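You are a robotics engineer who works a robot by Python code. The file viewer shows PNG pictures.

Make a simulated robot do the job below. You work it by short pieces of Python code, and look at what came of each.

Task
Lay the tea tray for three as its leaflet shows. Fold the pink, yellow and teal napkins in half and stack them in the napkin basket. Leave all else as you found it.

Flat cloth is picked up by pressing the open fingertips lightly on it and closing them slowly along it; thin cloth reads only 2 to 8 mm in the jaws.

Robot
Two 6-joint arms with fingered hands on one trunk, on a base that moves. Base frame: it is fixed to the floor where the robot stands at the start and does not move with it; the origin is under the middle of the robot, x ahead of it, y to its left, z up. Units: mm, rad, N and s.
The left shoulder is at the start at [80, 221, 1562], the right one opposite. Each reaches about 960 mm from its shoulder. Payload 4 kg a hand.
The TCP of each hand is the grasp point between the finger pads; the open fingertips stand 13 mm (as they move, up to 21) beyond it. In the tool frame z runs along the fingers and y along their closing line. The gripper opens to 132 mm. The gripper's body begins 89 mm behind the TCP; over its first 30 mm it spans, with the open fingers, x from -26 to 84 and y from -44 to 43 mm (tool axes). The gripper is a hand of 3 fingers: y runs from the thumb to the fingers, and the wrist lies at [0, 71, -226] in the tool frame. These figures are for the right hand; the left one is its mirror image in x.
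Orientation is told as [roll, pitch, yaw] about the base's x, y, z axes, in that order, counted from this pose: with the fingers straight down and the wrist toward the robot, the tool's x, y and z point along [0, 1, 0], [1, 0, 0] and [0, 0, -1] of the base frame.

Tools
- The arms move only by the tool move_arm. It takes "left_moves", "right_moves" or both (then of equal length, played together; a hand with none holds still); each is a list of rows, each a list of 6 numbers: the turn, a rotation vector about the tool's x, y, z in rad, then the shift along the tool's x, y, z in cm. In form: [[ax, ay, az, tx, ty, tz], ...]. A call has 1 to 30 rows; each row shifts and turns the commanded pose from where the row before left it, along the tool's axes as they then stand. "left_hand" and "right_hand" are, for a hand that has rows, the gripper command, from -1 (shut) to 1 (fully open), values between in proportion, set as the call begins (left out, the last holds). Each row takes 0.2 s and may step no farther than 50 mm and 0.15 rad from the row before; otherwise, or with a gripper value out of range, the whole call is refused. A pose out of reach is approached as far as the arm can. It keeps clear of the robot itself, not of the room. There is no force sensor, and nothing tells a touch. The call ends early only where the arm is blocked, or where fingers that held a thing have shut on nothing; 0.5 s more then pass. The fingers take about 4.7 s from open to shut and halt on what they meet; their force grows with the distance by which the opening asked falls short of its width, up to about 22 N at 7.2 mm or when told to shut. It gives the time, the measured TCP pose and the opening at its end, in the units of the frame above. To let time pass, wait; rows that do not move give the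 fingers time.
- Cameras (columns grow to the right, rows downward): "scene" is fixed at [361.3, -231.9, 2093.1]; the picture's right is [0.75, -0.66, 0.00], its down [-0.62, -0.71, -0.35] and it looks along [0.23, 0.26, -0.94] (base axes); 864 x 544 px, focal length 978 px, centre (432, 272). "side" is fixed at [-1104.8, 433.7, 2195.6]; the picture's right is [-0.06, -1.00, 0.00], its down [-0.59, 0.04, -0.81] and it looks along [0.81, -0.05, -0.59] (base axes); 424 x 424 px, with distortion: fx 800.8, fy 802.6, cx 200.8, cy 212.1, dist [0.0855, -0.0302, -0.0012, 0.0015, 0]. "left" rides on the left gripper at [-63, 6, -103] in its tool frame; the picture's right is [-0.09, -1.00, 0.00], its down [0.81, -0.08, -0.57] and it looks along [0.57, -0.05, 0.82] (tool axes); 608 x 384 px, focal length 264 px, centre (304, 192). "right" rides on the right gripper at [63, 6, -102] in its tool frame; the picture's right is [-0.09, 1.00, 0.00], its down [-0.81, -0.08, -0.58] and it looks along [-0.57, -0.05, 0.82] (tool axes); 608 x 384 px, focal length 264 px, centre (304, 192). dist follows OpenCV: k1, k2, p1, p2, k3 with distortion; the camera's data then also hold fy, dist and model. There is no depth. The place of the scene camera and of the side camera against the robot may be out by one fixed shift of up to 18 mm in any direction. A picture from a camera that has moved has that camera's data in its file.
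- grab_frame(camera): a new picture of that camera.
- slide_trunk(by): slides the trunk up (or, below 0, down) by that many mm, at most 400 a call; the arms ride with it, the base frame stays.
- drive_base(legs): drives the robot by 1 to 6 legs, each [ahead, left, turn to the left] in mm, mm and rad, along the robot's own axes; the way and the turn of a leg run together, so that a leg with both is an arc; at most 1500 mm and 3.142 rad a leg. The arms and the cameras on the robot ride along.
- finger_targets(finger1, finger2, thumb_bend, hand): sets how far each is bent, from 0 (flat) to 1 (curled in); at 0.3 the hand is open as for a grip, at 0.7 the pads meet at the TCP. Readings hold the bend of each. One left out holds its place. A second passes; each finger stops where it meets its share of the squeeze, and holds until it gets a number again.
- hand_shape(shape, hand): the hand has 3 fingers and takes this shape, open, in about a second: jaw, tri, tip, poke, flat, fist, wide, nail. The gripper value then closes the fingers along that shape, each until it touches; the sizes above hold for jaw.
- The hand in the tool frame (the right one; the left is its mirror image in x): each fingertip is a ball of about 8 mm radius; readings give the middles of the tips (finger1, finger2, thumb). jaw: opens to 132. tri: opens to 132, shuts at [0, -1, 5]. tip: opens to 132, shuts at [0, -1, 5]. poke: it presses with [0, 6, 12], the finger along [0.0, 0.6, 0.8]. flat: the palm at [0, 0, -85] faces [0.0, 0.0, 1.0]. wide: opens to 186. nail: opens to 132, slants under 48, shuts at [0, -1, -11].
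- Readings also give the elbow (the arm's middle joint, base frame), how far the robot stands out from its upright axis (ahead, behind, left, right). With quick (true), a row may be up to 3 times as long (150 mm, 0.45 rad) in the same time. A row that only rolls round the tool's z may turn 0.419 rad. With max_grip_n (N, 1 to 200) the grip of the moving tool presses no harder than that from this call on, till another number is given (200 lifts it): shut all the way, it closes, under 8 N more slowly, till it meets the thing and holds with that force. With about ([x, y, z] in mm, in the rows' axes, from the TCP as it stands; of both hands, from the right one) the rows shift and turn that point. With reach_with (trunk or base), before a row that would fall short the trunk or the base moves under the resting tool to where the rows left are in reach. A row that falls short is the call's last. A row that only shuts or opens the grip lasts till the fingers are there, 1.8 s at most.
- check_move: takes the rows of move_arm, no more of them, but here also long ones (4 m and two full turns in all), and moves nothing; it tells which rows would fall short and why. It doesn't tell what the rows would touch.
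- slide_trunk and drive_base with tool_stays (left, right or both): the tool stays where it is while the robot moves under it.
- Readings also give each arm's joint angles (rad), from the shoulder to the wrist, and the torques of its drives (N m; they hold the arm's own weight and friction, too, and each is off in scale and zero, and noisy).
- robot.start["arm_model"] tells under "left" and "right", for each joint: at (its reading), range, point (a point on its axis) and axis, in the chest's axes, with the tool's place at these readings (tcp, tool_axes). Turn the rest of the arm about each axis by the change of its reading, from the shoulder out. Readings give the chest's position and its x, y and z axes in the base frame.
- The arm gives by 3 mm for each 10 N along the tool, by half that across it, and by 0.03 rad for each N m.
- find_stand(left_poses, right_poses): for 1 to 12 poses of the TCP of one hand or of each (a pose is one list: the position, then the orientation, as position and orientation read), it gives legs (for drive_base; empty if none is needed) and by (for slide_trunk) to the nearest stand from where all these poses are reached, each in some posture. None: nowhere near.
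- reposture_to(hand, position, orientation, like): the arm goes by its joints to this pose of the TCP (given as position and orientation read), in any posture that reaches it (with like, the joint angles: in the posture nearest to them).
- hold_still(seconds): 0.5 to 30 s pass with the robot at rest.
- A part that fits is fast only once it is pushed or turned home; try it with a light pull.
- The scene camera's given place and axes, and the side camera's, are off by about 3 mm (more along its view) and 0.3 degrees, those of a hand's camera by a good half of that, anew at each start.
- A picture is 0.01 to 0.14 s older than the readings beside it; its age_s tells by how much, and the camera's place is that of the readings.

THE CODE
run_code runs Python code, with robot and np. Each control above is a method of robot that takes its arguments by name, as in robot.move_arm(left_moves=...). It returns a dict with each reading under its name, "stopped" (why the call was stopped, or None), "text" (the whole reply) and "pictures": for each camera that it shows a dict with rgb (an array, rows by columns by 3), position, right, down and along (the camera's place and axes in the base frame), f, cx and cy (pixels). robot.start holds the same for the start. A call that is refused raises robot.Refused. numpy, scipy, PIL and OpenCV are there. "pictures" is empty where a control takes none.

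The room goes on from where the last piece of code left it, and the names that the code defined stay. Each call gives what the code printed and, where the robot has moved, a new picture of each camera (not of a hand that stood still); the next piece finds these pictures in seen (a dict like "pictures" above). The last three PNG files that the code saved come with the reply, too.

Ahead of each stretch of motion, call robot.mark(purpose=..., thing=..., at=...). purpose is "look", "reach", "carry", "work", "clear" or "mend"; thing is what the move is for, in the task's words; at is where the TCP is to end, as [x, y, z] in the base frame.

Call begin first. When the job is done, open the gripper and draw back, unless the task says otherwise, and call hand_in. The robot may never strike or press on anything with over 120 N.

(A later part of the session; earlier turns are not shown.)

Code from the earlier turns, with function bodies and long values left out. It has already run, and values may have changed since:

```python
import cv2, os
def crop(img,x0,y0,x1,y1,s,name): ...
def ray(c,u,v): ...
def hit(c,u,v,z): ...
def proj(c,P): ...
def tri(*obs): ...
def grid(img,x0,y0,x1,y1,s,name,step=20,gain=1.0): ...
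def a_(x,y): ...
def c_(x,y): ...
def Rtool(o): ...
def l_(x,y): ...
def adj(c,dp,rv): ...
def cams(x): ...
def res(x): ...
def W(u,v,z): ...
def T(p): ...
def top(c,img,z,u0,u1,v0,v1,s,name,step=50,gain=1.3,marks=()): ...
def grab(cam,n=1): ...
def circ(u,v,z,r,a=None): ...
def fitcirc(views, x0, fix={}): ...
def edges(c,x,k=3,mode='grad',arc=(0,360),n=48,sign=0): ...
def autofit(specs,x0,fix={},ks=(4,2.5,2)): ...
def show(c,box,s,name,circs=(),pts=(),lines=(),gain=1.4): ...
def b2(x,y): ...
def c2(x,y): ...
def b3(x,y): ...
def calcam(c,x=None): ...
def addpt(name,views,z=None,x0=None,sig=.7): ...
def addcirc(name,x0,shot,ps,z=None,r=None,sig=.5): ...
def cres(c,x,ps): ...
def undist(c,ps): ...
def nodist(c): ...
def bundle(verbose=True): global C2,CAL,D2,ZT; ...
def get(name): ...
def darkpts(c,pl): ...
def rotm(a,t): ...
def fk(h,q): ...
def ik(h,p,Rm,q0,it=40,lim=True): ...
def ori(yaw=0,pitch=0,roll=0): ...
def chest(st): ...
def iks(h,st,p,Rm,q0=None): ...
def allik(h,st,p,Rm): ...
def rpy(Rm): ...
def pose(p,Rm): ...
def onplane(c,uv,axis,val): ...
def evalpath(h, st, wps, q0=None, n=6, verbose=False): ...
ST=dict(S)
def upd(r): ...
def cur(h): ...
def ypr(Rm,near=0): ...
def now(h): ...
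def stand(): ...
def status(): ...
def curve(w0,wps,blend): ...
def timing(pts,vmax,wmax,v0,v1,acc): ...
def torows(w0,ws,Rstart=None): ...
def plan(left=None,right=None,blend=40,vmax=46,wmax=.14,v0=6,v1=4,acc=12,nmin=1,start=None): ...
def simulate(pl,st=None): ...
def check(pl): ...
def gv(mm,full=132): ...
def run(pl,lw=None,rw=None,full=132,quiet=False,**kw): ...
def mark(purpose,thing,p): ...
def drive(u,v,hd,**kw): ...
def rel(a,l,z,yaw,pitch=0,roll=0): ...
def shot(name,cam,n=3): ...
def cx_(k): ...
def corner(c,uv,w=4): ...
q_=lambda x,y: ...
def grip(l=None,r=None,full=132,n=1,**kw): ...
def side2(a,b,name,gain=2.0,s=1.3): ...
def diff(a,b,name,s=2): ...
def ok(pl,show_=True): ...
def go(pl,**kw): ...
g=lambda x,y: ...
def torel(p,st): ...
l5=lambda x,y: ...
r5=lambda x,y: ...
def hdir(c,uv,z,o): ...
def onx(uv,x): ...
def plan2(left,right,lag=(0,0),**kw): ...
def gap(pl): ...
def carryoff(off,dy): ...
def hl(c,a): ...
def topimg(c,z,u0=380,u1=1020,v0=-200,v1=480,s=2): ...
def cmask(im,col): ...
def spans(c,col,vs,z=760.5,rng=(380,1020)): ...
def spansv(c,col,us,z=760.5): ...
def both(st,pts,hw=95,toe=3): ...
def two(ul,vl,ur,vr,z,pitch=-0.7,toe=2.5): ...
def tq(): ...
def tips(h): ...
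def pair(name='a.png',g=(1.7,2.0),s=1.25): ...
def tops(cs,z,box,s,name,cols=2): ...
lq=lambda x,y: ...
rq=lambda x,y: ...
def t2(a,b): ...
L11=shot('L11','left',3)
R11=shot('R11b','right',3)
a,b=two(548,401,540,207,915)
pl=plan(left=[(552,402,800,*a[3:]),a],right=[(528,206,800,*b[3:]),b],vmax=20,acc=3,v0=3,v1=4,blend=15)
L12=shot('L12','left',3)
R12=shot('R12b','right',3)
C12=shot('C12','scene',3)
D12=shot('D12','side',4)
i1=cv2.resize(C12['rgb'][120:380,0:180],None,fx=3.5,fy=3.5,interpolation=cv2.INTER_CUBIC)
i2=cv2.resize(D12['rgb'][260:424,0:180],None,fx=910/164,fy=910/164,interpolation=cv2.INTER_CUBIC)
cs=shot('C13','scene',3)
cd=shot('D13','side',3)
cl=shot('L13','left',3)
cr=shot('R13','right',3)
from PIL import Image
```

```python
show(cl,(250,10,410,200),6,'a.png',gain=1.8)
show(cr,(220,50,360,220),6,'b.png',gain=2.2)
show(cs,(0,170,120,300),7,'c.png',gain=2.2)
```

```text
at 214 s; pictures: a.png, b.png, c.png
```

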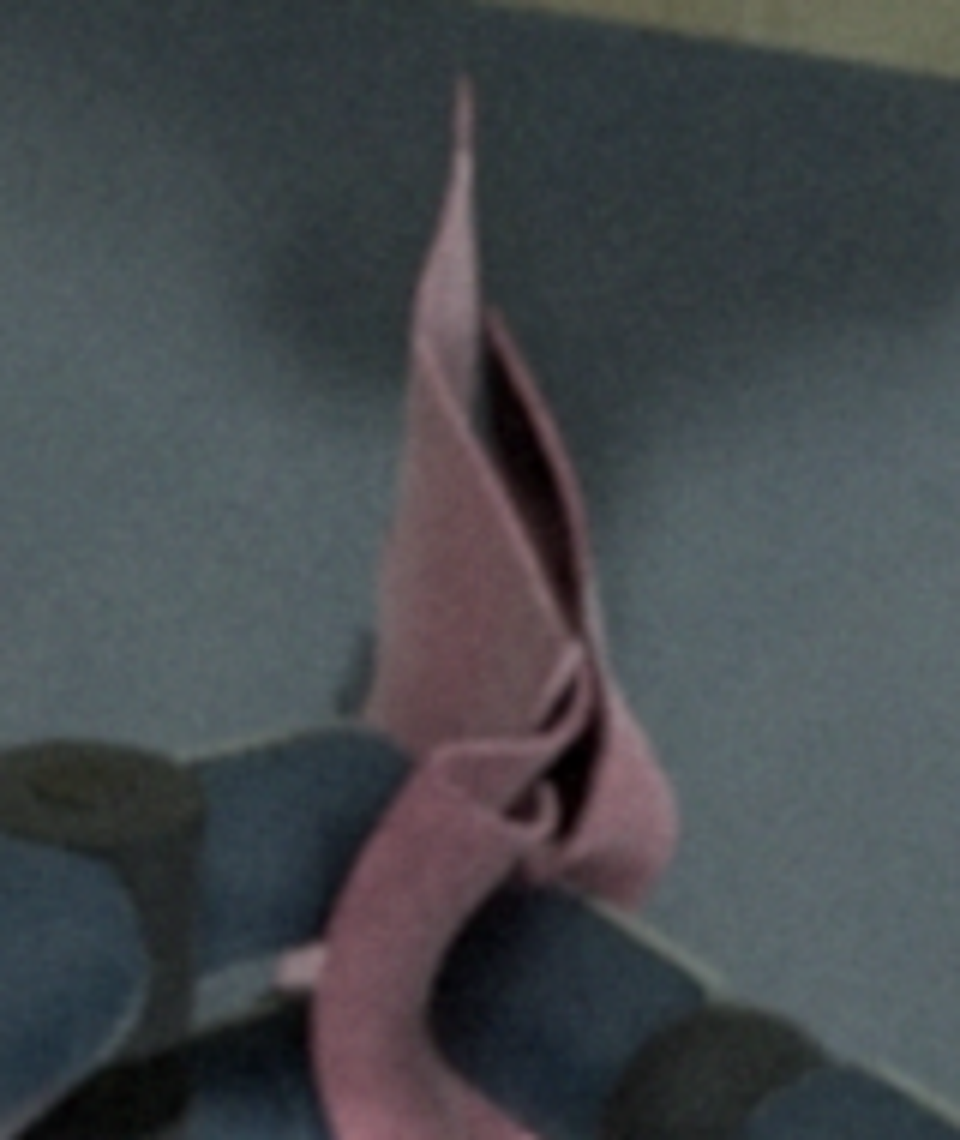

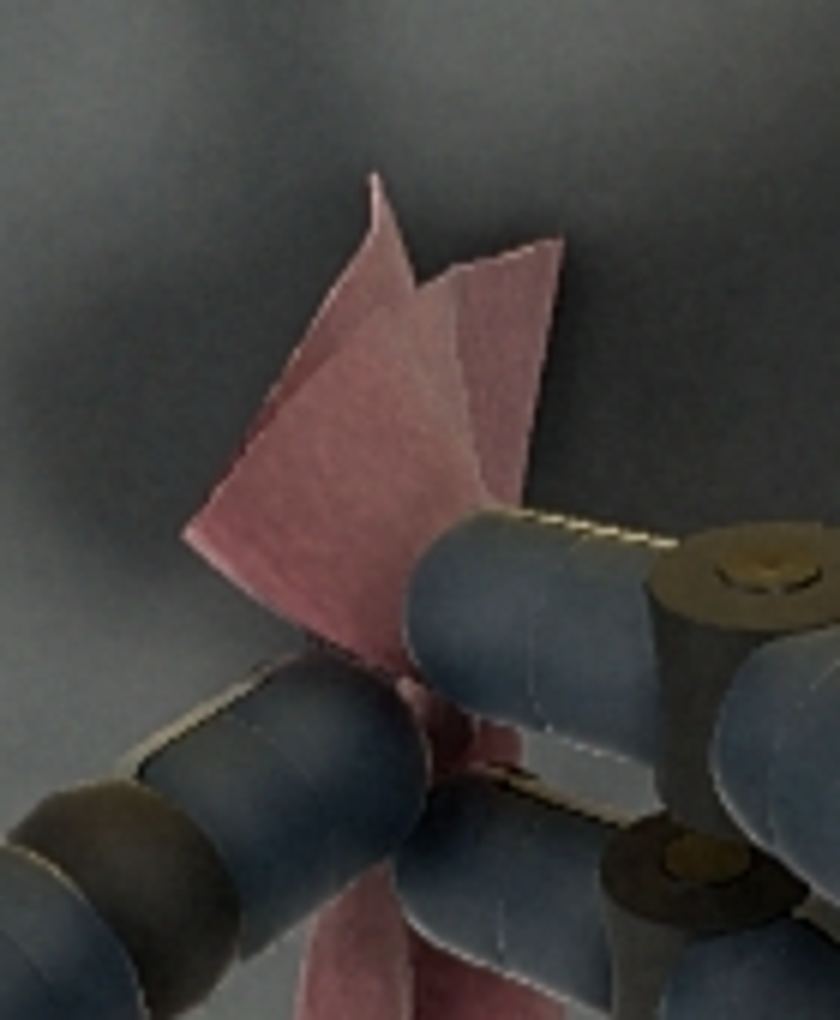

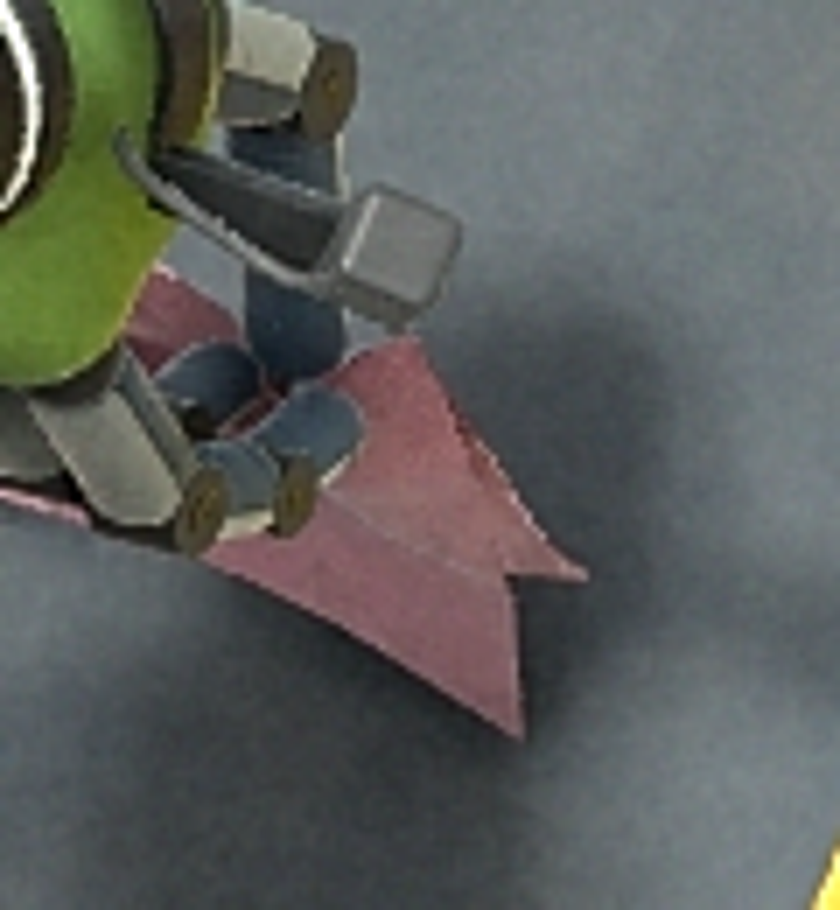

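```python
px=lambda x0,y0,s,X,Y:(x0+X/s-.5,y0+Y/s-.5)
for nm,a,b in(('near',(564,237),(523,742)),('far',(374,172),(590,577)),('fold',(182,537),(415,337))):
    print(nm,tri((cr,*px(220,50,6,*a)),(cs,*px(0,170,7,*b))))
show(cd,(40,320,110,390),12,'a.png',gain=2.2)
print(tips('left'),tips('right'))
```

```text
near (array([303.7, 476.5, 760.2]), [0.0, 0.0])
far (array([336.1, 471.7, 808.4]), [0.2, 0.2])
fold (array([341.2, 484.5, 899.8]), [0.2, 0.2])
[[546.  412.1 908.8]
 [546.4 388.4 910.2]
 [562.1 401.1 910.9]] [[535.7 194.5 912.2]
 [540.6 219.1 910.5]
 [552.1 206.6 912.4]]
at 214 s; pictures: a.png
```

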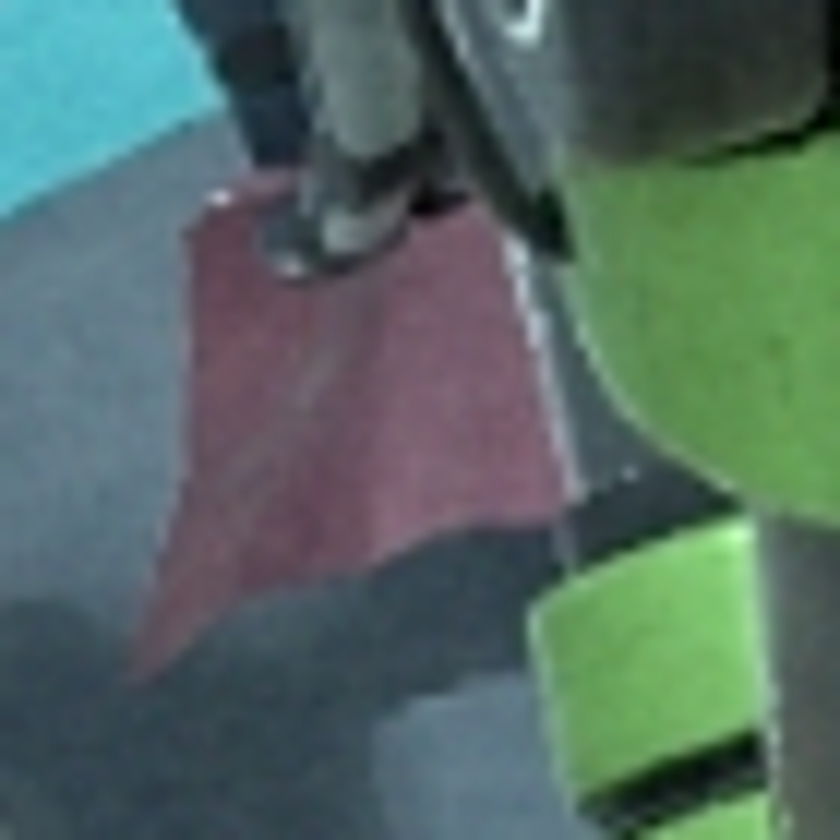

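```python
for nm,a,b in(('near',(564,237),(523,742)),('far',(374,172),(590,577)),('fold',(182,537),(415,337))):
    print('R',nm,T(tri((cr,*px(220,50,6,*a)),(cs,*px(0,170,7,*b)))[0]).round(0))
p,e=tri((cl,*px(250,10,6,465,72)),(cd,*px(40,320,12,128,688)));print('L near',T(p).round(0),e)
def hitu(c,x,y,u):
    o,d=ray(c,x,y);o=T(o);d=T(np.array(d)*1.0+W(0,0,0))-T(W(0,0,0));t=(u-o[0])/d[0];return (o+t*d).round(0)
def hitv(c,x,y,v):
    o,d=ray(c,x,y);o=T(o);d=T(np.array(d)*1.0+W(0,0,0))-T(W(0,0,0));t=(v-o[1])/d[1];return (o+t*d).round(0)
for X,Y in((128,688),(240,595),(370,565),(470,520),(570,520),(185,235),(185,480)):
    print((X,Y),[hitu(cd,*px(40,320,12,X,Y),u) for u in (535,550)])
o,d=ray(cl,*px(250,10,6,490,312))
print('far L ray',[T(o+t*d).round(0) for t in (170,190,210,230,250)])
o,d=ray(cl,*px(250,10,6,420,340))
print('kink ray',[T(o+t*d).round(0) for t in (170,190,210,230,250)])
o,d=ray(cl,*px(250,10,6,580,650))
print('top pleat ray',[T(o+t*d).round(0) for t in (110,120,130,140)])
show(cl,(230,130,410,384),4,'a.png',gain=1.8)
show(cr,(210,130,390,384),4,'b.png',gain=2.2)
```

```text
R near [526. 207. 760.]
R far [549. 184. 808.]
R fold [561. 191. 900.]
L near [553. 457. 811.] [0.5, 0.5]
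(128, 688) [array([535., 464., 832.]), array([550., 458., 814.])]
(240, 595) [array([535., 439., 839.]), array([550., 432., 822.])]
(370, 565) [array([535., 412., 828.]), array([550., 404., 811.])]
(470, 520) [array([535., 390., 826.]), array([550., 382., 808.])]
(570, 520) [array([535., 369., 811.]), array([550., 361., 793.])]
(185, 235) [array([535., 440., 934.]), array([550., 432., 918.])]
(185, 480) [array([535., 447., 875.]), array([550., 440., 858.])]
far L ray [array([557., 440., 849.]), array([558., 437., 829.]), array([560., 434., 809.]), array([562., 431., 790.]), array([564., 428., 770.])]
kink ray [array([550., 436., 849.]), array([552., 433., 829.]), array([553., 430., 809.]), array([554., 427., 790.]), array([555., 423., 770.])]
top pleat ray [array([560., 430., 914.]), array([562., 427., 904.]), array([564., 424., 895.]), array([565., 420., 886.])]
at 214 s; pictures: a.png, b.png
```

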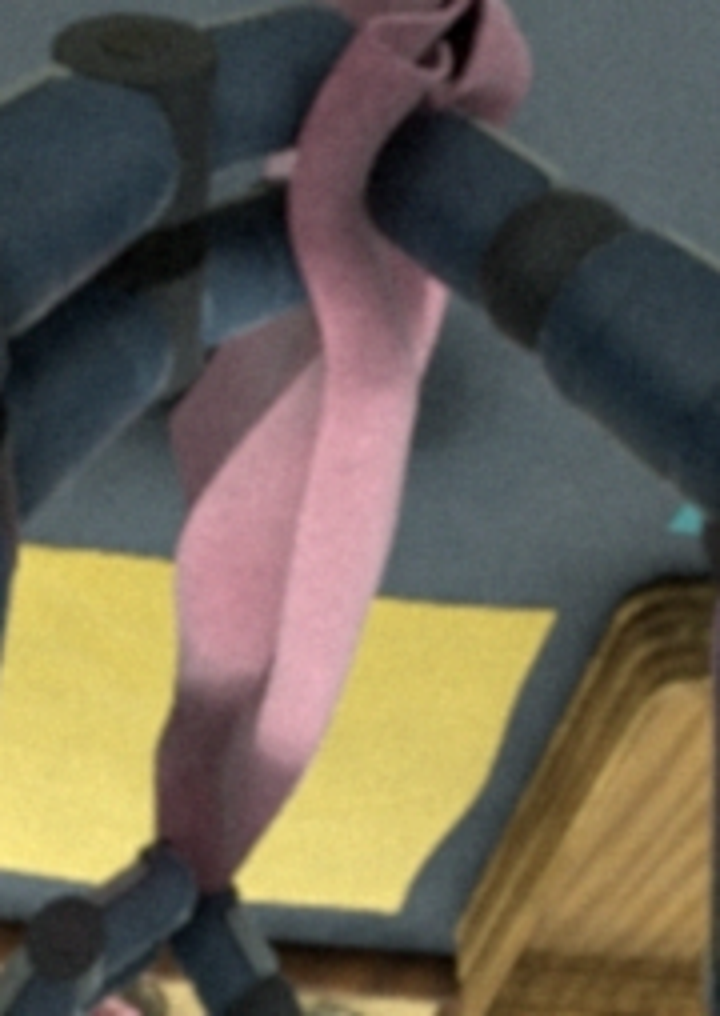

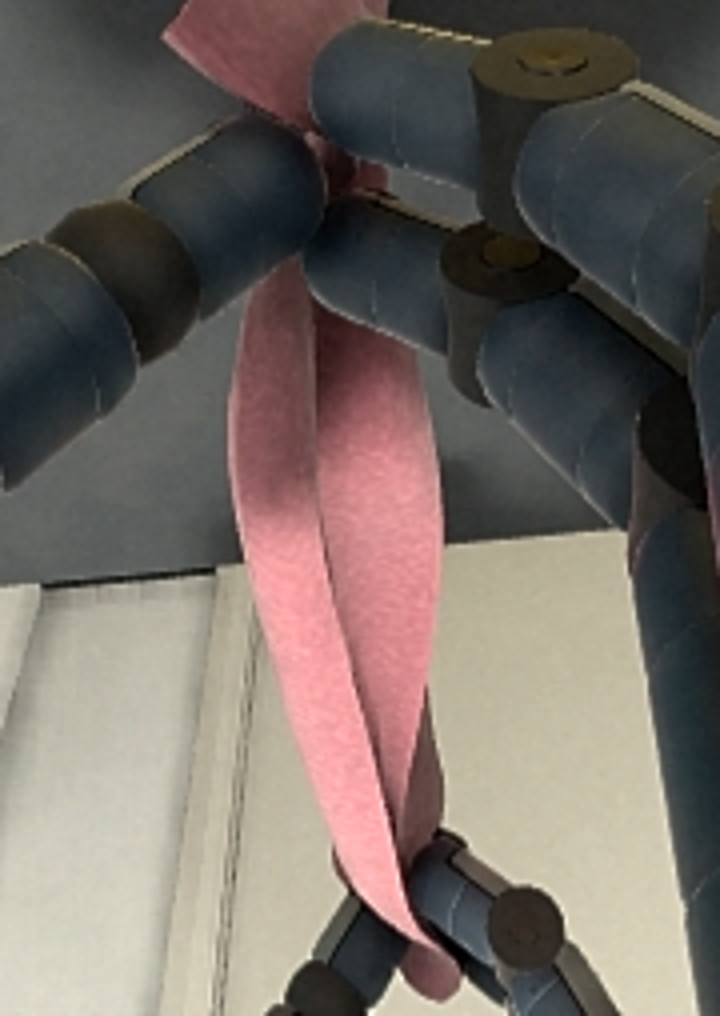

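```python
print({k:v for k,v in ST.items() if k!='text'})
for hw in (95,105,112):
  for toe in (0,3,6):
    print('hw',hw,'toe',toe,
      'yellow',both((100,5,1348,0),[(435,12,860),(435,12,774),(600,8,960),(750,4,1080),(750,4,1010),(875,4,900),(762,4,785),(762,4,880)],hw,toe),
      'teal',both((100,298,1348,0),[(735,300,860),(735,300,774),(750,300,1080)],hw,toe),
      'pink',both((105,273,1348,-.8),[(545,315,860),(545,315,774),(740,290,1080)],hw,toe))
```

```text
p)': [-601.0, 239.0], 'robot x, y, heading': [-75.6, 282.8, 0.614], 'stands out': [500.0, 290.0, 310.0, 320.0], 'chest position': [-74.9, 283.0, 1348.0], 'chest axes': [[0.8161, 0.578, -0.0015], [-0.578, 0.8161, -0.0001], [0.0011, 0.001, 1.0]], 'pictures': {'scene': {'position': array([ 361.3, -231.9, 2093.1]), 'right': array([ 0.753, -0.658,  0.   ]), 'down': array([-0.616, -0.705, -0.351]), 'along': array([ 0.231,  0.265, -0.936]), 'f': 978.4, 'cx': 432.0, 'cy': 272.0, 'age_s': 0.06, 'rgb': array([[[108, 113, 105],
        [110, 113, 106],
        [110, 114, 108],
        ...,
        [121, 128, 126],
        [121, 127, 128],
        [118, 125, 123]],

       [[109, 114, 105],
        [112, 116, 105],
        [110, 113, 105],
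        ...,
        [122, 127, 126],
        [118, 123, 123],
        [120, 124, 124]],

       [[111, 115, 109],
        [112, 116, 107],
        [111, 113, 105],
        ...,
        [121, 126, 124],
        [116, 121, 120],
        [123, 128, 125]],

       ...,

       [[101,  97,  74],
        [106, 102,  77],
        [104,  99,  76],
        ...,
        [121, 125, 120],
        [120, 124, 120],
        [123, 128, 124]],

       [[104,  99,  75],
        [103, 100,  76],
        [105, 101,  77],
        ...,
        [120, 126, 121],
        [125, 131, 124],
        [126, 131, 124]],

       [[104, 100,  76],
        [102,  98,  75],
        [103,  99,  76],
        ...,
        [123, 127, 124],
        [125, 129, 125],
        [125, 131, 125]]], shape=(544, 864, 3), dtype=uint8)}, 'right': {'position': array([ 543.1, -117.8, 1000.1]), 'right': array([ 0.996, -0.093, -0.003]), 'down': array([-0.074, -0.814,  0.576]), 'along': array([-0.056, -0.573, -0.818]), 'f': 263.7, 'cx': 304.0, 'cy': 192.0, 'age_s': 0.051, 'rgb': array([[[  6,   6,   5],
        [  7,   6,   6],
        [  6,   7,   6],
        ...,
        [133, 115,  80],
        [134, 115,  80],
        [134, 114,  79]],

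       [[  8,   8,   7],
        [  8,   8,   7],
        [  8,   8,   7],
        ...,
        [134, 116,  81],
        [135, 117,  82],
        [137, 117,  83]],

       [[  8,   9,   7],
        [  7,   7,   7],
        [  6,   6,   5],
        ...,
        [134, 115,  80],
        [132, 113,  79],
        [134, 115,  81]],

       ...,

       [[ 86,  78,  57],
        [ 88,  80,  60],
        [ 88,  80,  60],
        ...,
        [136, 135, 124],
        [136, 134, 123],
        [136, 134, 123]],

       [[ 86,  78,  58],
        [ 86,  78,  58],
        [ 87,  78,  58],
        ...,
        [136, 133, 123],
        [135, 132, 123],
        [136, 135, 125]],

       [[ 85,  76,  57],
        [ 85,  77,  58],
        [ 84,  76,  56],
        ...,
        [135, 132, 123],
        [134, 132, 121],
        [137, 135, 124]]], shape=(384, 608, 3), dtype=uint8)}, 'left': {'position': array([528. , 158.8, 965.4]), 'right': array([-0.996, -0.094,  0.001]), 'down': array([-0.076,  0.815,  0.575]), 'along': array([-0.056,  0.572, -0.818]), 'f': 263.7, 'cx': 304.0, 'cy': 192.0, 'age_s': 0.053, 'rgb': array([[[127, 122,  89],
        [127, 121,  93],
        [128, 121,  94],
        ...,
        [ 20,  22,  18],
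        [ 23,  26,  22],
        [ 21,  23,  17]],

       [[130, 124,  93],
        [130, 124,  94],
        [129, 121,  92],
        ...,
        [ 21,  23,  21],
        [ 20,  22,  19],
        [ 21,  25,  19]],

       [[129, 121,  90],
        [130, 122,  91],
        [131, 123,  92],
        ...,
        [ 19,  21,  21],
        [ 19,  18,  19],
        [ 20,  20,  18]],

       ...,

       [[102, 110, 107],
        [101, 110, 109],
        [101, 111, 111],
        ...,
        [120, 126, 120],
        [115, 122, 116],
        [115, 120, 114]],

       [[103, 111, 108],
        [103, 113, 111],
        [101, 112, 110],
        ...,
        [118, 122, 115],
        [115, 123, 116],
        [114, 120, 112]],

       [[107, 117, 114],
        [104, 115, 115],
        [103, 112, 111],
        ...,
        [113, 120, 114],
        [115, 123, 117],
        [117, 124, 116]]], shape=(384, 608, 3), dtype=uint8)}, 'side': {'position': array([-1104.8,   433.7,  2195.6]), 'right': array([-0.065, -0.998,  0.   ]), 'down': array([-0.589,  0.038, -0.807]), 'along': array([ 0.806, -0.052, -0.59 ]), 'f': 800.8, 'cx': 200.8, 'cy': 212.1, 'fy': 802.6, 'dist': array([ 0.086, -0.03 , -0.001,  0.002,  0.   ]), 'model': 'radial', 'age_s': 0.079, 'rgb': array([[[143, 168, 183],
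        [140, 165, 175],
        [144, 168, 178],
        ...,
        [ 23,  39,  26],
        [ 30,  41,  37],
        [ 31,  41,  38]],

       [[145, 171, 183],
        [143, 169, 177],
        [140, 166, 173],
        ...,
        [ 42,  68,  43],
        [ 23,  40,  27],
        [ 22,  35,  28]],

       [[145, 169, 178],
        [148, 171, 179],
        [145, 169, 177],
        ...,
        [ 79, 112,  76],
        [ 56,  83,  56],
        [ 29,  52,  32]],

       ...,

       [[ 20,  14,   5],
        [ 26,  19,  11],
        [ 28,  21,  11],
        ...,
        [ 27,  35,  32],
        [ 26,  34,  31],
        [ 23,  31,  29]],

       [[ 21,  16,   8],
        [ 27,  19,  10],
        [ 26,  21,  10],
        ...,
        [ 26,  34,  32],
        [ 24,  31,  30],
        [ 19,  27,  27]],

       [[ 25,  19,  10],
        [ 29,  21,  12],
        [ 26,  20,  10],
        ...,
        [ 27,  32,  33],
        [ 27,  32,  33],
        [ 23,  28,  28]]], shape=(424, 424, 3), dtype=uint8)}}, 'arm_model': {'left': {'at': [0.00192, 0.46373, 0.0, 0.75416, -0.00017, -1.91393, -0.00052], 'range': [[-1.8675, 1.8675], [-1.15192, 2.16421], [0.0, 0.0], [0.03491, 2.56563], [-2.86234, 2.86234], [-2.00713, 2.00713], [-3.00197, 3.00197]], 'point': [[74.9, 220.6, 104.0], [75.3, 220.7, 0.4], [125.9, 220.8, -100.1], [277.9, 221.1, -317.4], [367.7, 221.3, -390.6], [586.2, 221.7, -470.3], [541.4, 221.6, -524.1]], 'axis': [[-0.003, -0.0001, 1.0], [0.0019, -1.0, -0.0001], [0.0, 0.0, 0.0], [0.0019, -1.0, -0.0001], [-0.9394, -0.0018, 0.3428], [0.0018, -1.0, -0.0003], [0.6389, 0.0009, 0.7693]], 'slides': [False, False, False, False, False, False, False], 'tcp': [516.6, 221.6, -696.3], 'tool_axes': [[-0.0014, 1.0, 0.0], [1.0, 0.0014, 0.005], [0.005, 0.0, -1.0]]}, 'right': {'at': [-0.07679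, 0.47141, 0.0, 0.85085, 0.05515, -2.0183, 0.08343], 'range': [[-1.8675, 1.8675], [-1.15192, 2.16421], [0.0, 0.0], [0.03491, 2.56563], [-2.86234, 2.86234], [-2.00713, 2.00713], [-3.00197, 3.00197]], 'point': [[74.9, -221.0, 104.0], [75.3, -221.0, 0.3], [126.5, -217.1, -99.7], [279.7, -205.3, -315.9], [376.4, -197.9, -379.3], [601.3, -180.6, -435.8], [556.5, -180.5, -489.6]], 'axis': [[0.003, 0.0001, -1.0], [0.0768, -0.997, 0.0001], [0.0, 0.0, 0.0], [0.0768, -0.997, 0.0001], [0.9672, 0.0744, -0.243], [0.0633, -0.9966, -0.0534], [-0.6404, 0.0005, -0.768]], 'slides': [False, False, False, False, False, False, False], 'tcp': [531.3, -180.5, -661.6], 'tool_axes': [[0.0007, 1.0, 0.0001], [1.0, -0.0007, 0.0031], [0.0031, 0.0001, -1.0]]}}, "left joints allow a turn about the tool's z of": [0.0, -1.047], "right joints allow a turn about the tool's z of": [0.873, -0.175], 'right hand out of reach, approached as far as the arm can': "row 14 (row 14: the arm would meet the robot's body; short by 12.0 mm and 0.035 rad)", 'stopped in row 1 (right hand)': 'the held thing left the tool; the commanded pose is now the measured one'}
hw 95 toe 0 yellow [0.03, 0.02] teal [0.02, 0.03] pink [0.0, 0.05]
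hw 95 toe 3 yellow [0.07, 0.06] teal [0.06, 0.07] pink [0.04, 0.09]
hw 95 toe 6 yellow [0.11, 0.1] teal [0.1, 0.11] pink [0.08, 0.13]
hw 105 toe 0 yellow [0.01, 0.01] teal [0.01, 0.02] pink [-0.01, 0.04]
hw 105 toe 3 yellow [0.05, 0.05] teal [0.05, 0.06] pink [0.03, 0.08]
hw 105 toe 6 yellow [0.09, 0.09] teal [0.09, 0.09] pink [0.06, 0.11]
hw 112 toe 0 yellow [0.0, 0.0] teal [0.0, 0.01] pink [-0.02, 0.03]
hw 112 toe 3 yellow [0.04, 0.04] teal [0.04, 0.05] pink [0.02, 0.07]
hw 112 toe 6 yellow [0.08, 0.08] teal [0.08, 0.09] pink [0.06, 0.11]
at 214 s; pictures: none, as the robot has not moved
```

```python
ST.pop('pictures',None)
pl=plan(left=[(540,397,866,-176,-.7),(622,393,784,-175,-.7)],right=[(592,205,862,177,-.7),(664,207,786,176,-.7)],blend=20,vmax=24,acc=6)
for a,b in zip(pl['left']['ws'],pl['right']['ws']): print(a[:3].round(),b[:3].round(),np.linalg.norm(a[:3]-b[:3]).round())
simulate(pl)
mark('mend','pink napkin',(622,393,784))
go(pl)
cs=shot('C14','scene',3); cd=shot('D14','side',3); cl=shot('L14b','left',3); cr=shot('R14b','right',3)
Image.fromarray(np.clip(np.hstack([cl['rgb'],cr['rgb']])*1.5,0,255).astype(np.uint8)).save('b.png')
show(cs,(0,60,240,300),4,'a.png',gain=1.8)
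show(cd,(0,260,160,420),6,'c.png',gain=1.8)
```

```text
[546. 400. 906.] [546. 207. 908.] 193.0
[544. 399. 893.] [556. 206. 898.] 193.0
[543. 398. 875.] [571. 206. 883.] 194.0
[551. 396. 855.] [588. 205. 866.] 195.0
[567. 396. 839.] [604. 205. 849.] 194.0
[583. 395. 823.] [621. 206. 831.] 193.0
[598. 394. 808.] [637. 206. 814.] 192.0
[609. 394. 797.] [650. 207. 801.] 191.0
[618. 393. 788.] [659. 207. 791.] 191.0
[622. 393. 784.] [664. 207. 786.] 191.0
left 10 rows; margins [0.16, 0.18, 0.21, 0.23, 0.24, 0.24, 0.25, 0.25, 0.25, 0.26] max dq 0.08 q end [-0.27 -0.    1.79 -0.25 -1.15 -2.75]
right 10 rows; margins [0.3, 0.3, 0.3, 0.3, 0.31, 0.31, 0.32, 0.33, 0.34, 0.34] max dq 0.09 q end [-0.39  0.17  1.59 -0.3  -1.14 -2.66]
t 216.6 stopped: None stand [ 105.1  273.2 1348.    -0.8]
  left [ 623.   393.6  784.9 -174.6   -0.2    0.3] w 3.2 q [-0.27  0.    1.79 -0.27 -1.15 -2.74]
  right [664.4 207.2 785.9 176.2  -0.5   0. ] w 5.9 q [-0.38  0.17  1.6  -0.3  -1.14 -2.66]
at 217 s; pictures: scene, right, left, side, b.png, a.png, c.png
```

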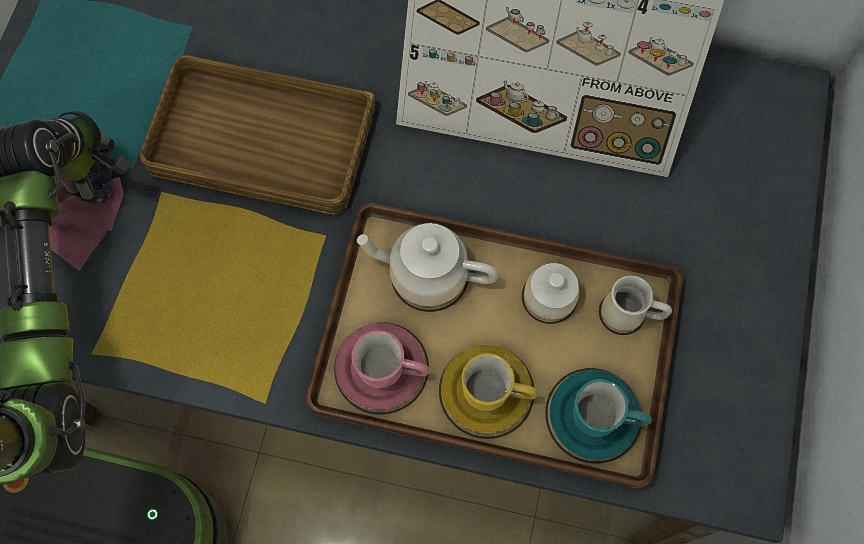

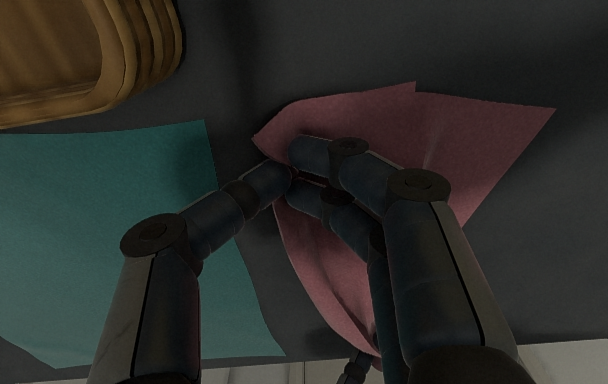

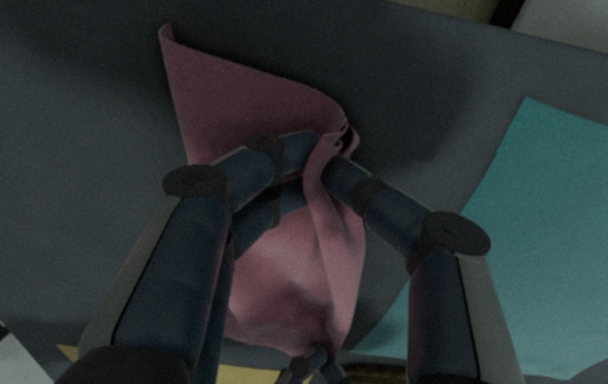

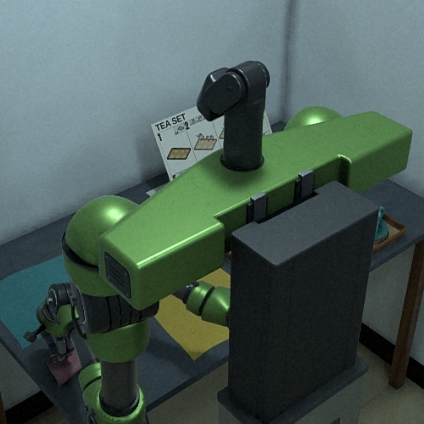

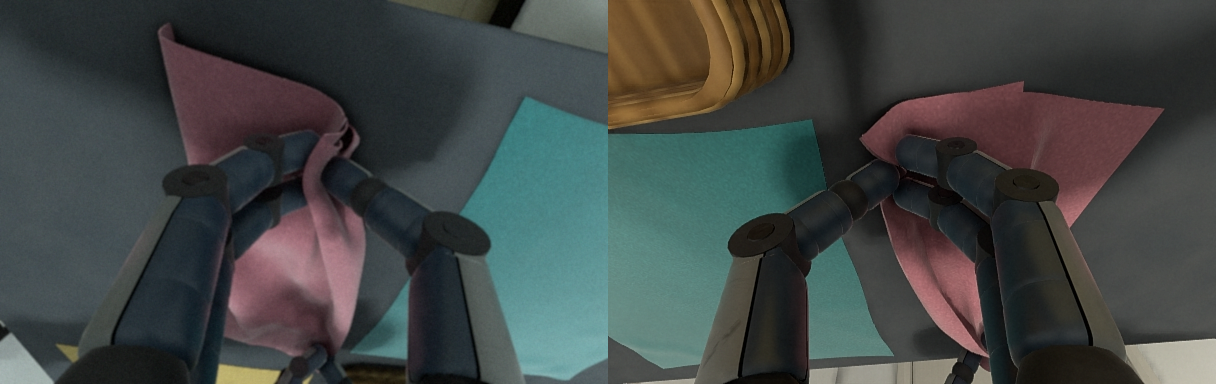

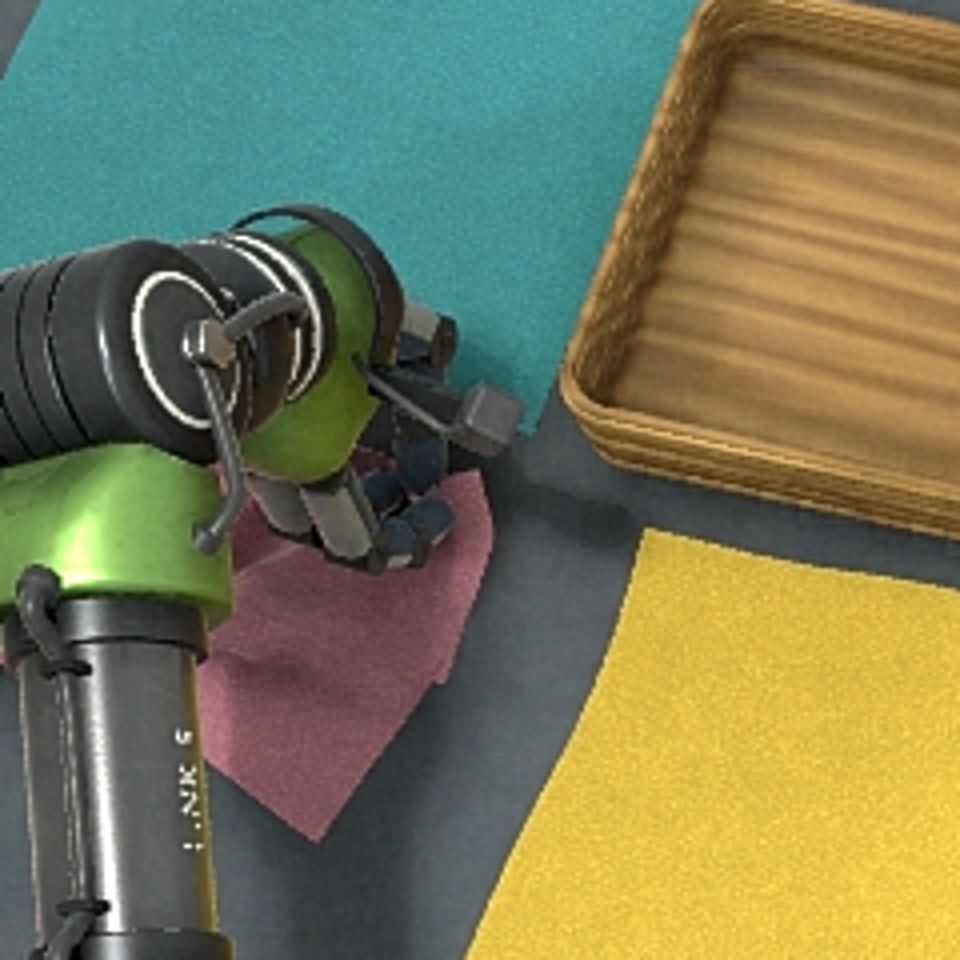

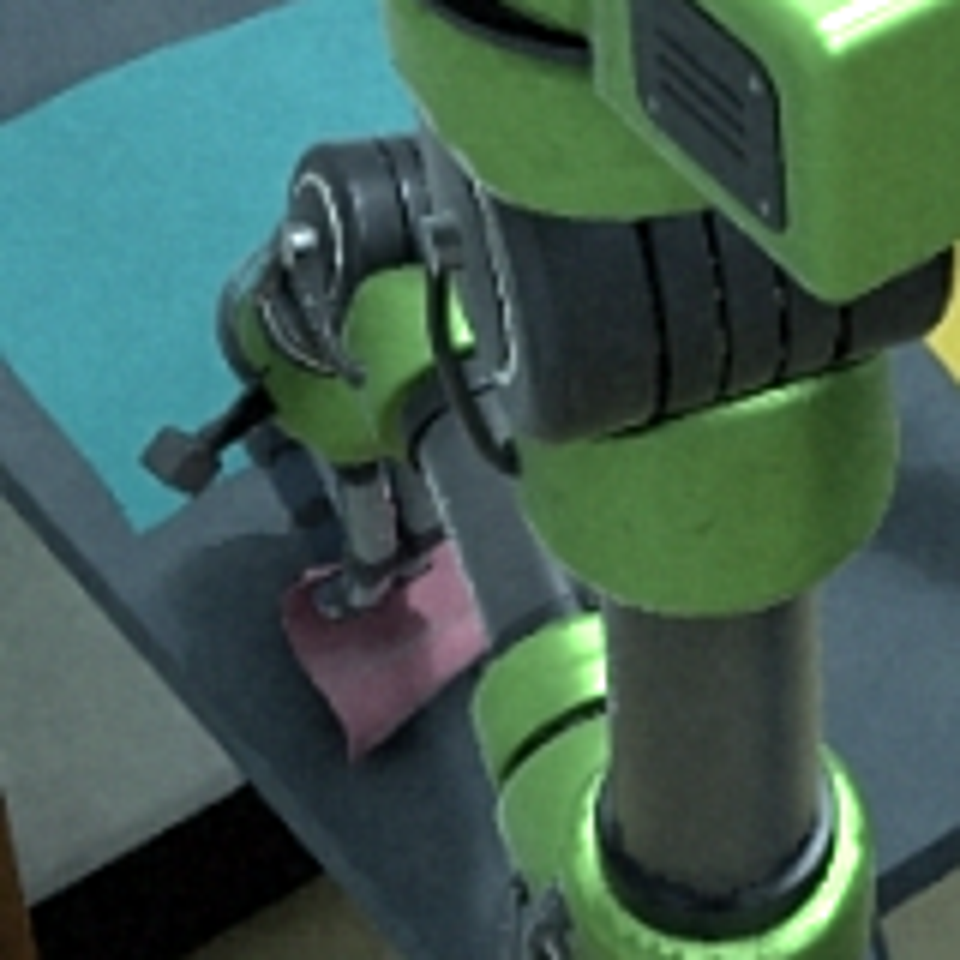

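```python
print('R corner',T(hit(cr,555,108,761)).round(),T(hit(cs,318/4-.5,60+843/4-.5,761)).round(),'R low layer corner',T(hit(cr,416,82,761)).round())
print('R edge',T(hit(cr,463,226,761)).round())
print('L corner',T(hit(cl,160,30,761)).round(),T(hit(cd,355/6-.5,260+762/6-.5,761)).round(),'edge',T(hit(cl,187,160,761)).round(),T(hit(cd,490/6-.5,260+645/6-.5,761)).round())
tops([(cl,1.6),(cr,2.0)],761,(480,740,140,480),2.2,'a.png')
```

```text
R corner [535. 203. 761.] [535. 203. 761.] R low layer corner [604. 179. 761.]
R edge [565. 277. 761.]
L corner [554. 437. 761.] [557. 437. 761.] edge [561. 377. 761.] [575. 364. 761.]
at 217 s; pictures: a.png
```

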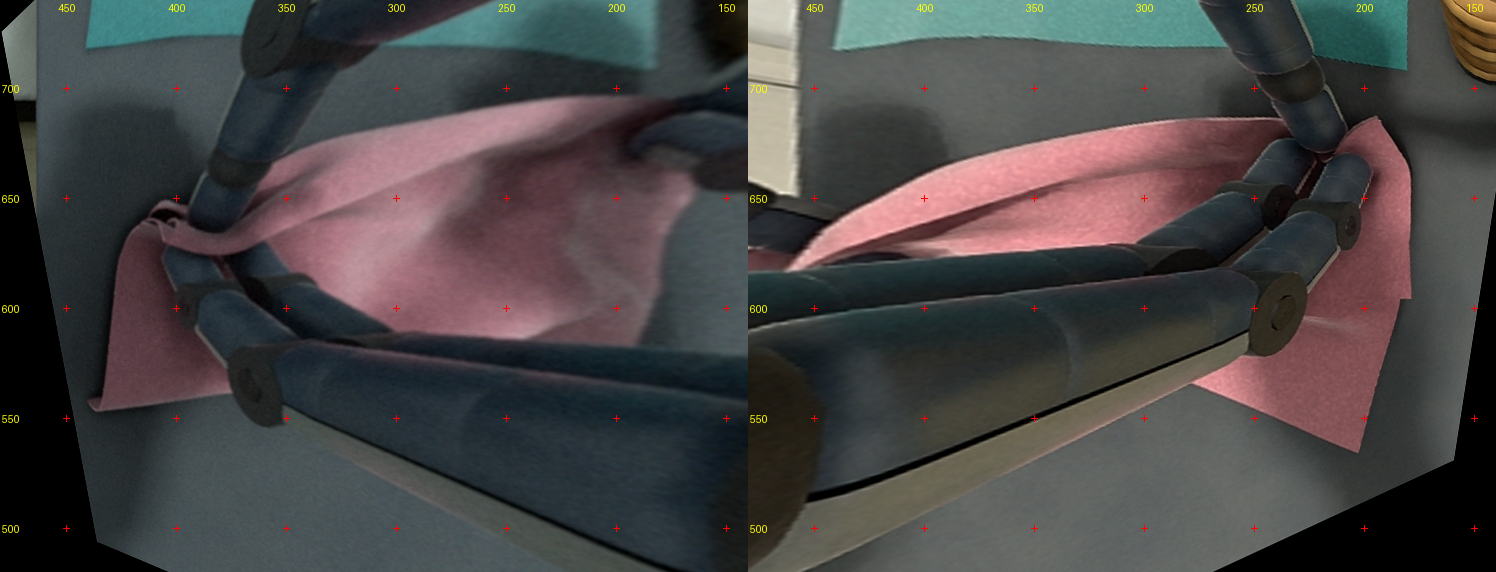

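```python
mark('mend','pink napkin',(566,414,812))
grip(l=36,r=36,max_grip_n=200)
pl=plan(left=[(620,395,828,-174,-.7),(566,414,828,-173,-.7),(564,414,812,-173,-.7)],right=[(660,209,830,174,-.7),(556,222,830,163,-.7),(552,222,812,162,-.7)],blend=25,vmax=36,acc=9)
print(gap(pl));simulate(pl)
go(pl)
cl=shot('L15b','left',4); cr=shot('R15b','right',4); cs=shot('C15','scene',3)
tops([(cl,1.6),(cr,2.0)],761,(480,740,140,480),2.2,'a.png')
print(tips('left'),tips('right'),tq())
```

```text
t 217.6 stopped: None stand [ 105.1  273.2 1348.    -0.8]
  left [ 622.8  393.7  784.8 -174.6   -0.2    0.3] w 35.1 q [-0.27  0.    1.79 -0.27 -1.15 -2.74]
  right [664.3 207.2 786.  176.2  -0.5   0. ] w 35.9 q [-0.38  0.17  1.6  -0.3  -1.14 -2.66]
[178, 177, 171, 166, 164, 163, 162, 161]
left 8 rows; margins [0.26, 0.26, 0.25, 0.24, 0.24, 0.25, 0.26, 0.26] max dq 0.07 q end [-0.26 -0.15  2.02 -0.26 -1.24 -2.74]
right 8 rows; margins [0.34, 0.34, 0.38, 0.47, 0.56, 0.58, 0.58, 0.59] max dq 0.09 q end [-0.58 -0.04  1.91 -0.52 -1.42 -2.31]
t 219.9 stopped: None stand [ 105.1  273.2 1348.1   -0.8]
  left [ 564.3  413.3  812.1 -173.4   -0.6    0. ] w 35.4 q [-0.26 -0.14  2.02 -0.26 -1.24 -2.75]
  right [552.7 222.4 812.5 161.9  -0.9  -0. ] w 36.2 q [-0.57 -0.04  1.92 -0.52 -1.42 -2.31]
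[[537.5 421.8 807.3]
 [540.1 399.3 807.3]
 [590.7 416.6 807.2]] [[524.  219.5 808.5]
 [530.9 242.  808.2]
 [578.6 214.1 808.1]] {'left': [-0.1, 5.1, 9.3, -0.2, 0.5, 0.0], 'right': [0.2, 9.6, 9.4, -0.1, 0.6, -0.3]}
at 220 s; pictures: scene, right, left, side, a.png
```

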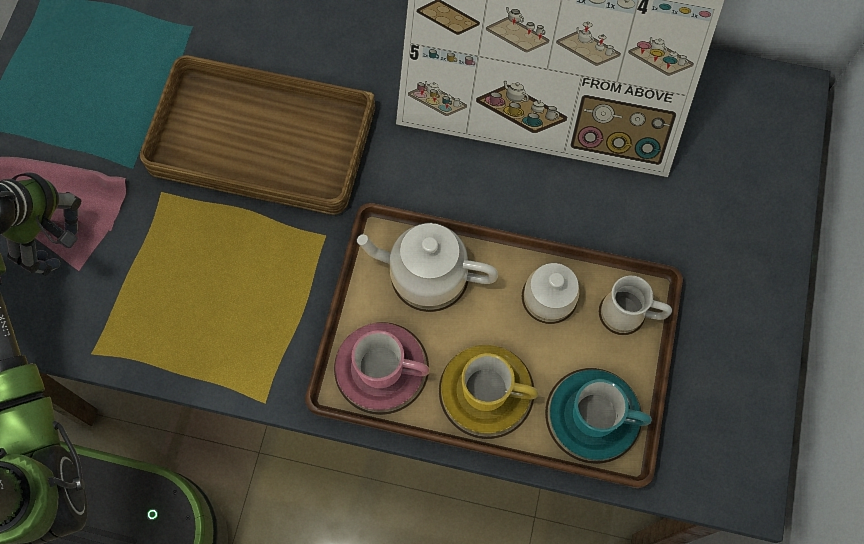

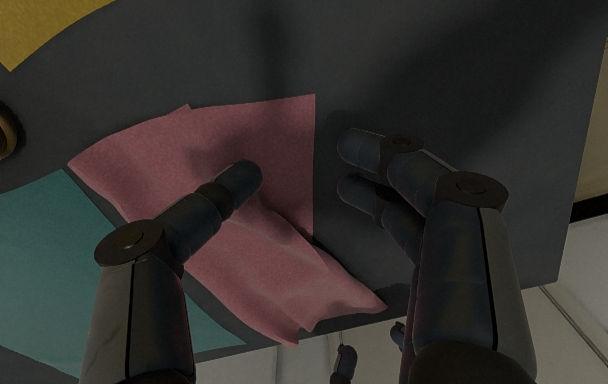

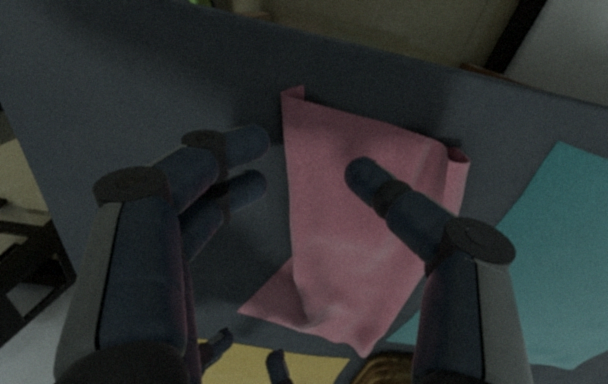

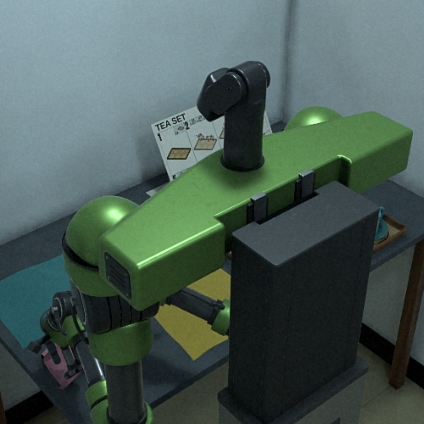

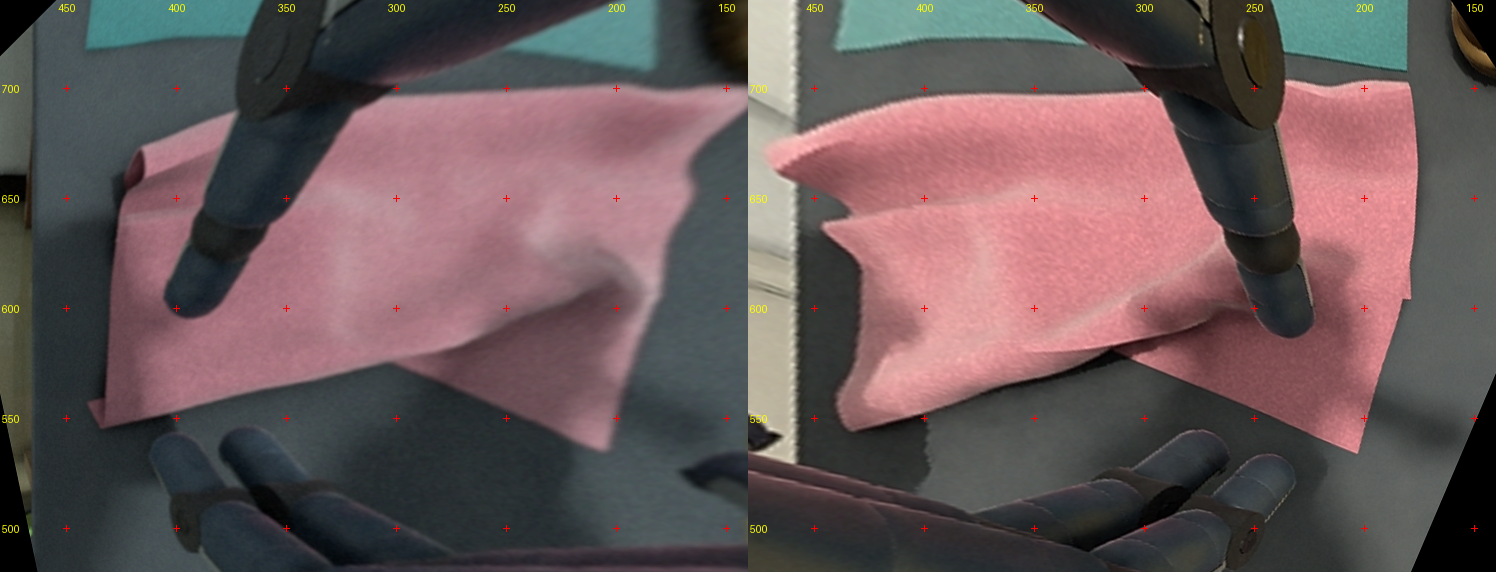

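```python
show(cl,(230,70,490,370),3.6,'a.png',gain=1.9)
show(cr,(230,190,410,360),6,'b.png',gain=2.2)
cd=shot('D15','side',4);show(cd,(20,310,110,400),10,'c.png',gain=1.8)
```

```text
at 220 s; pictures: a.png, b.png, c.png
```

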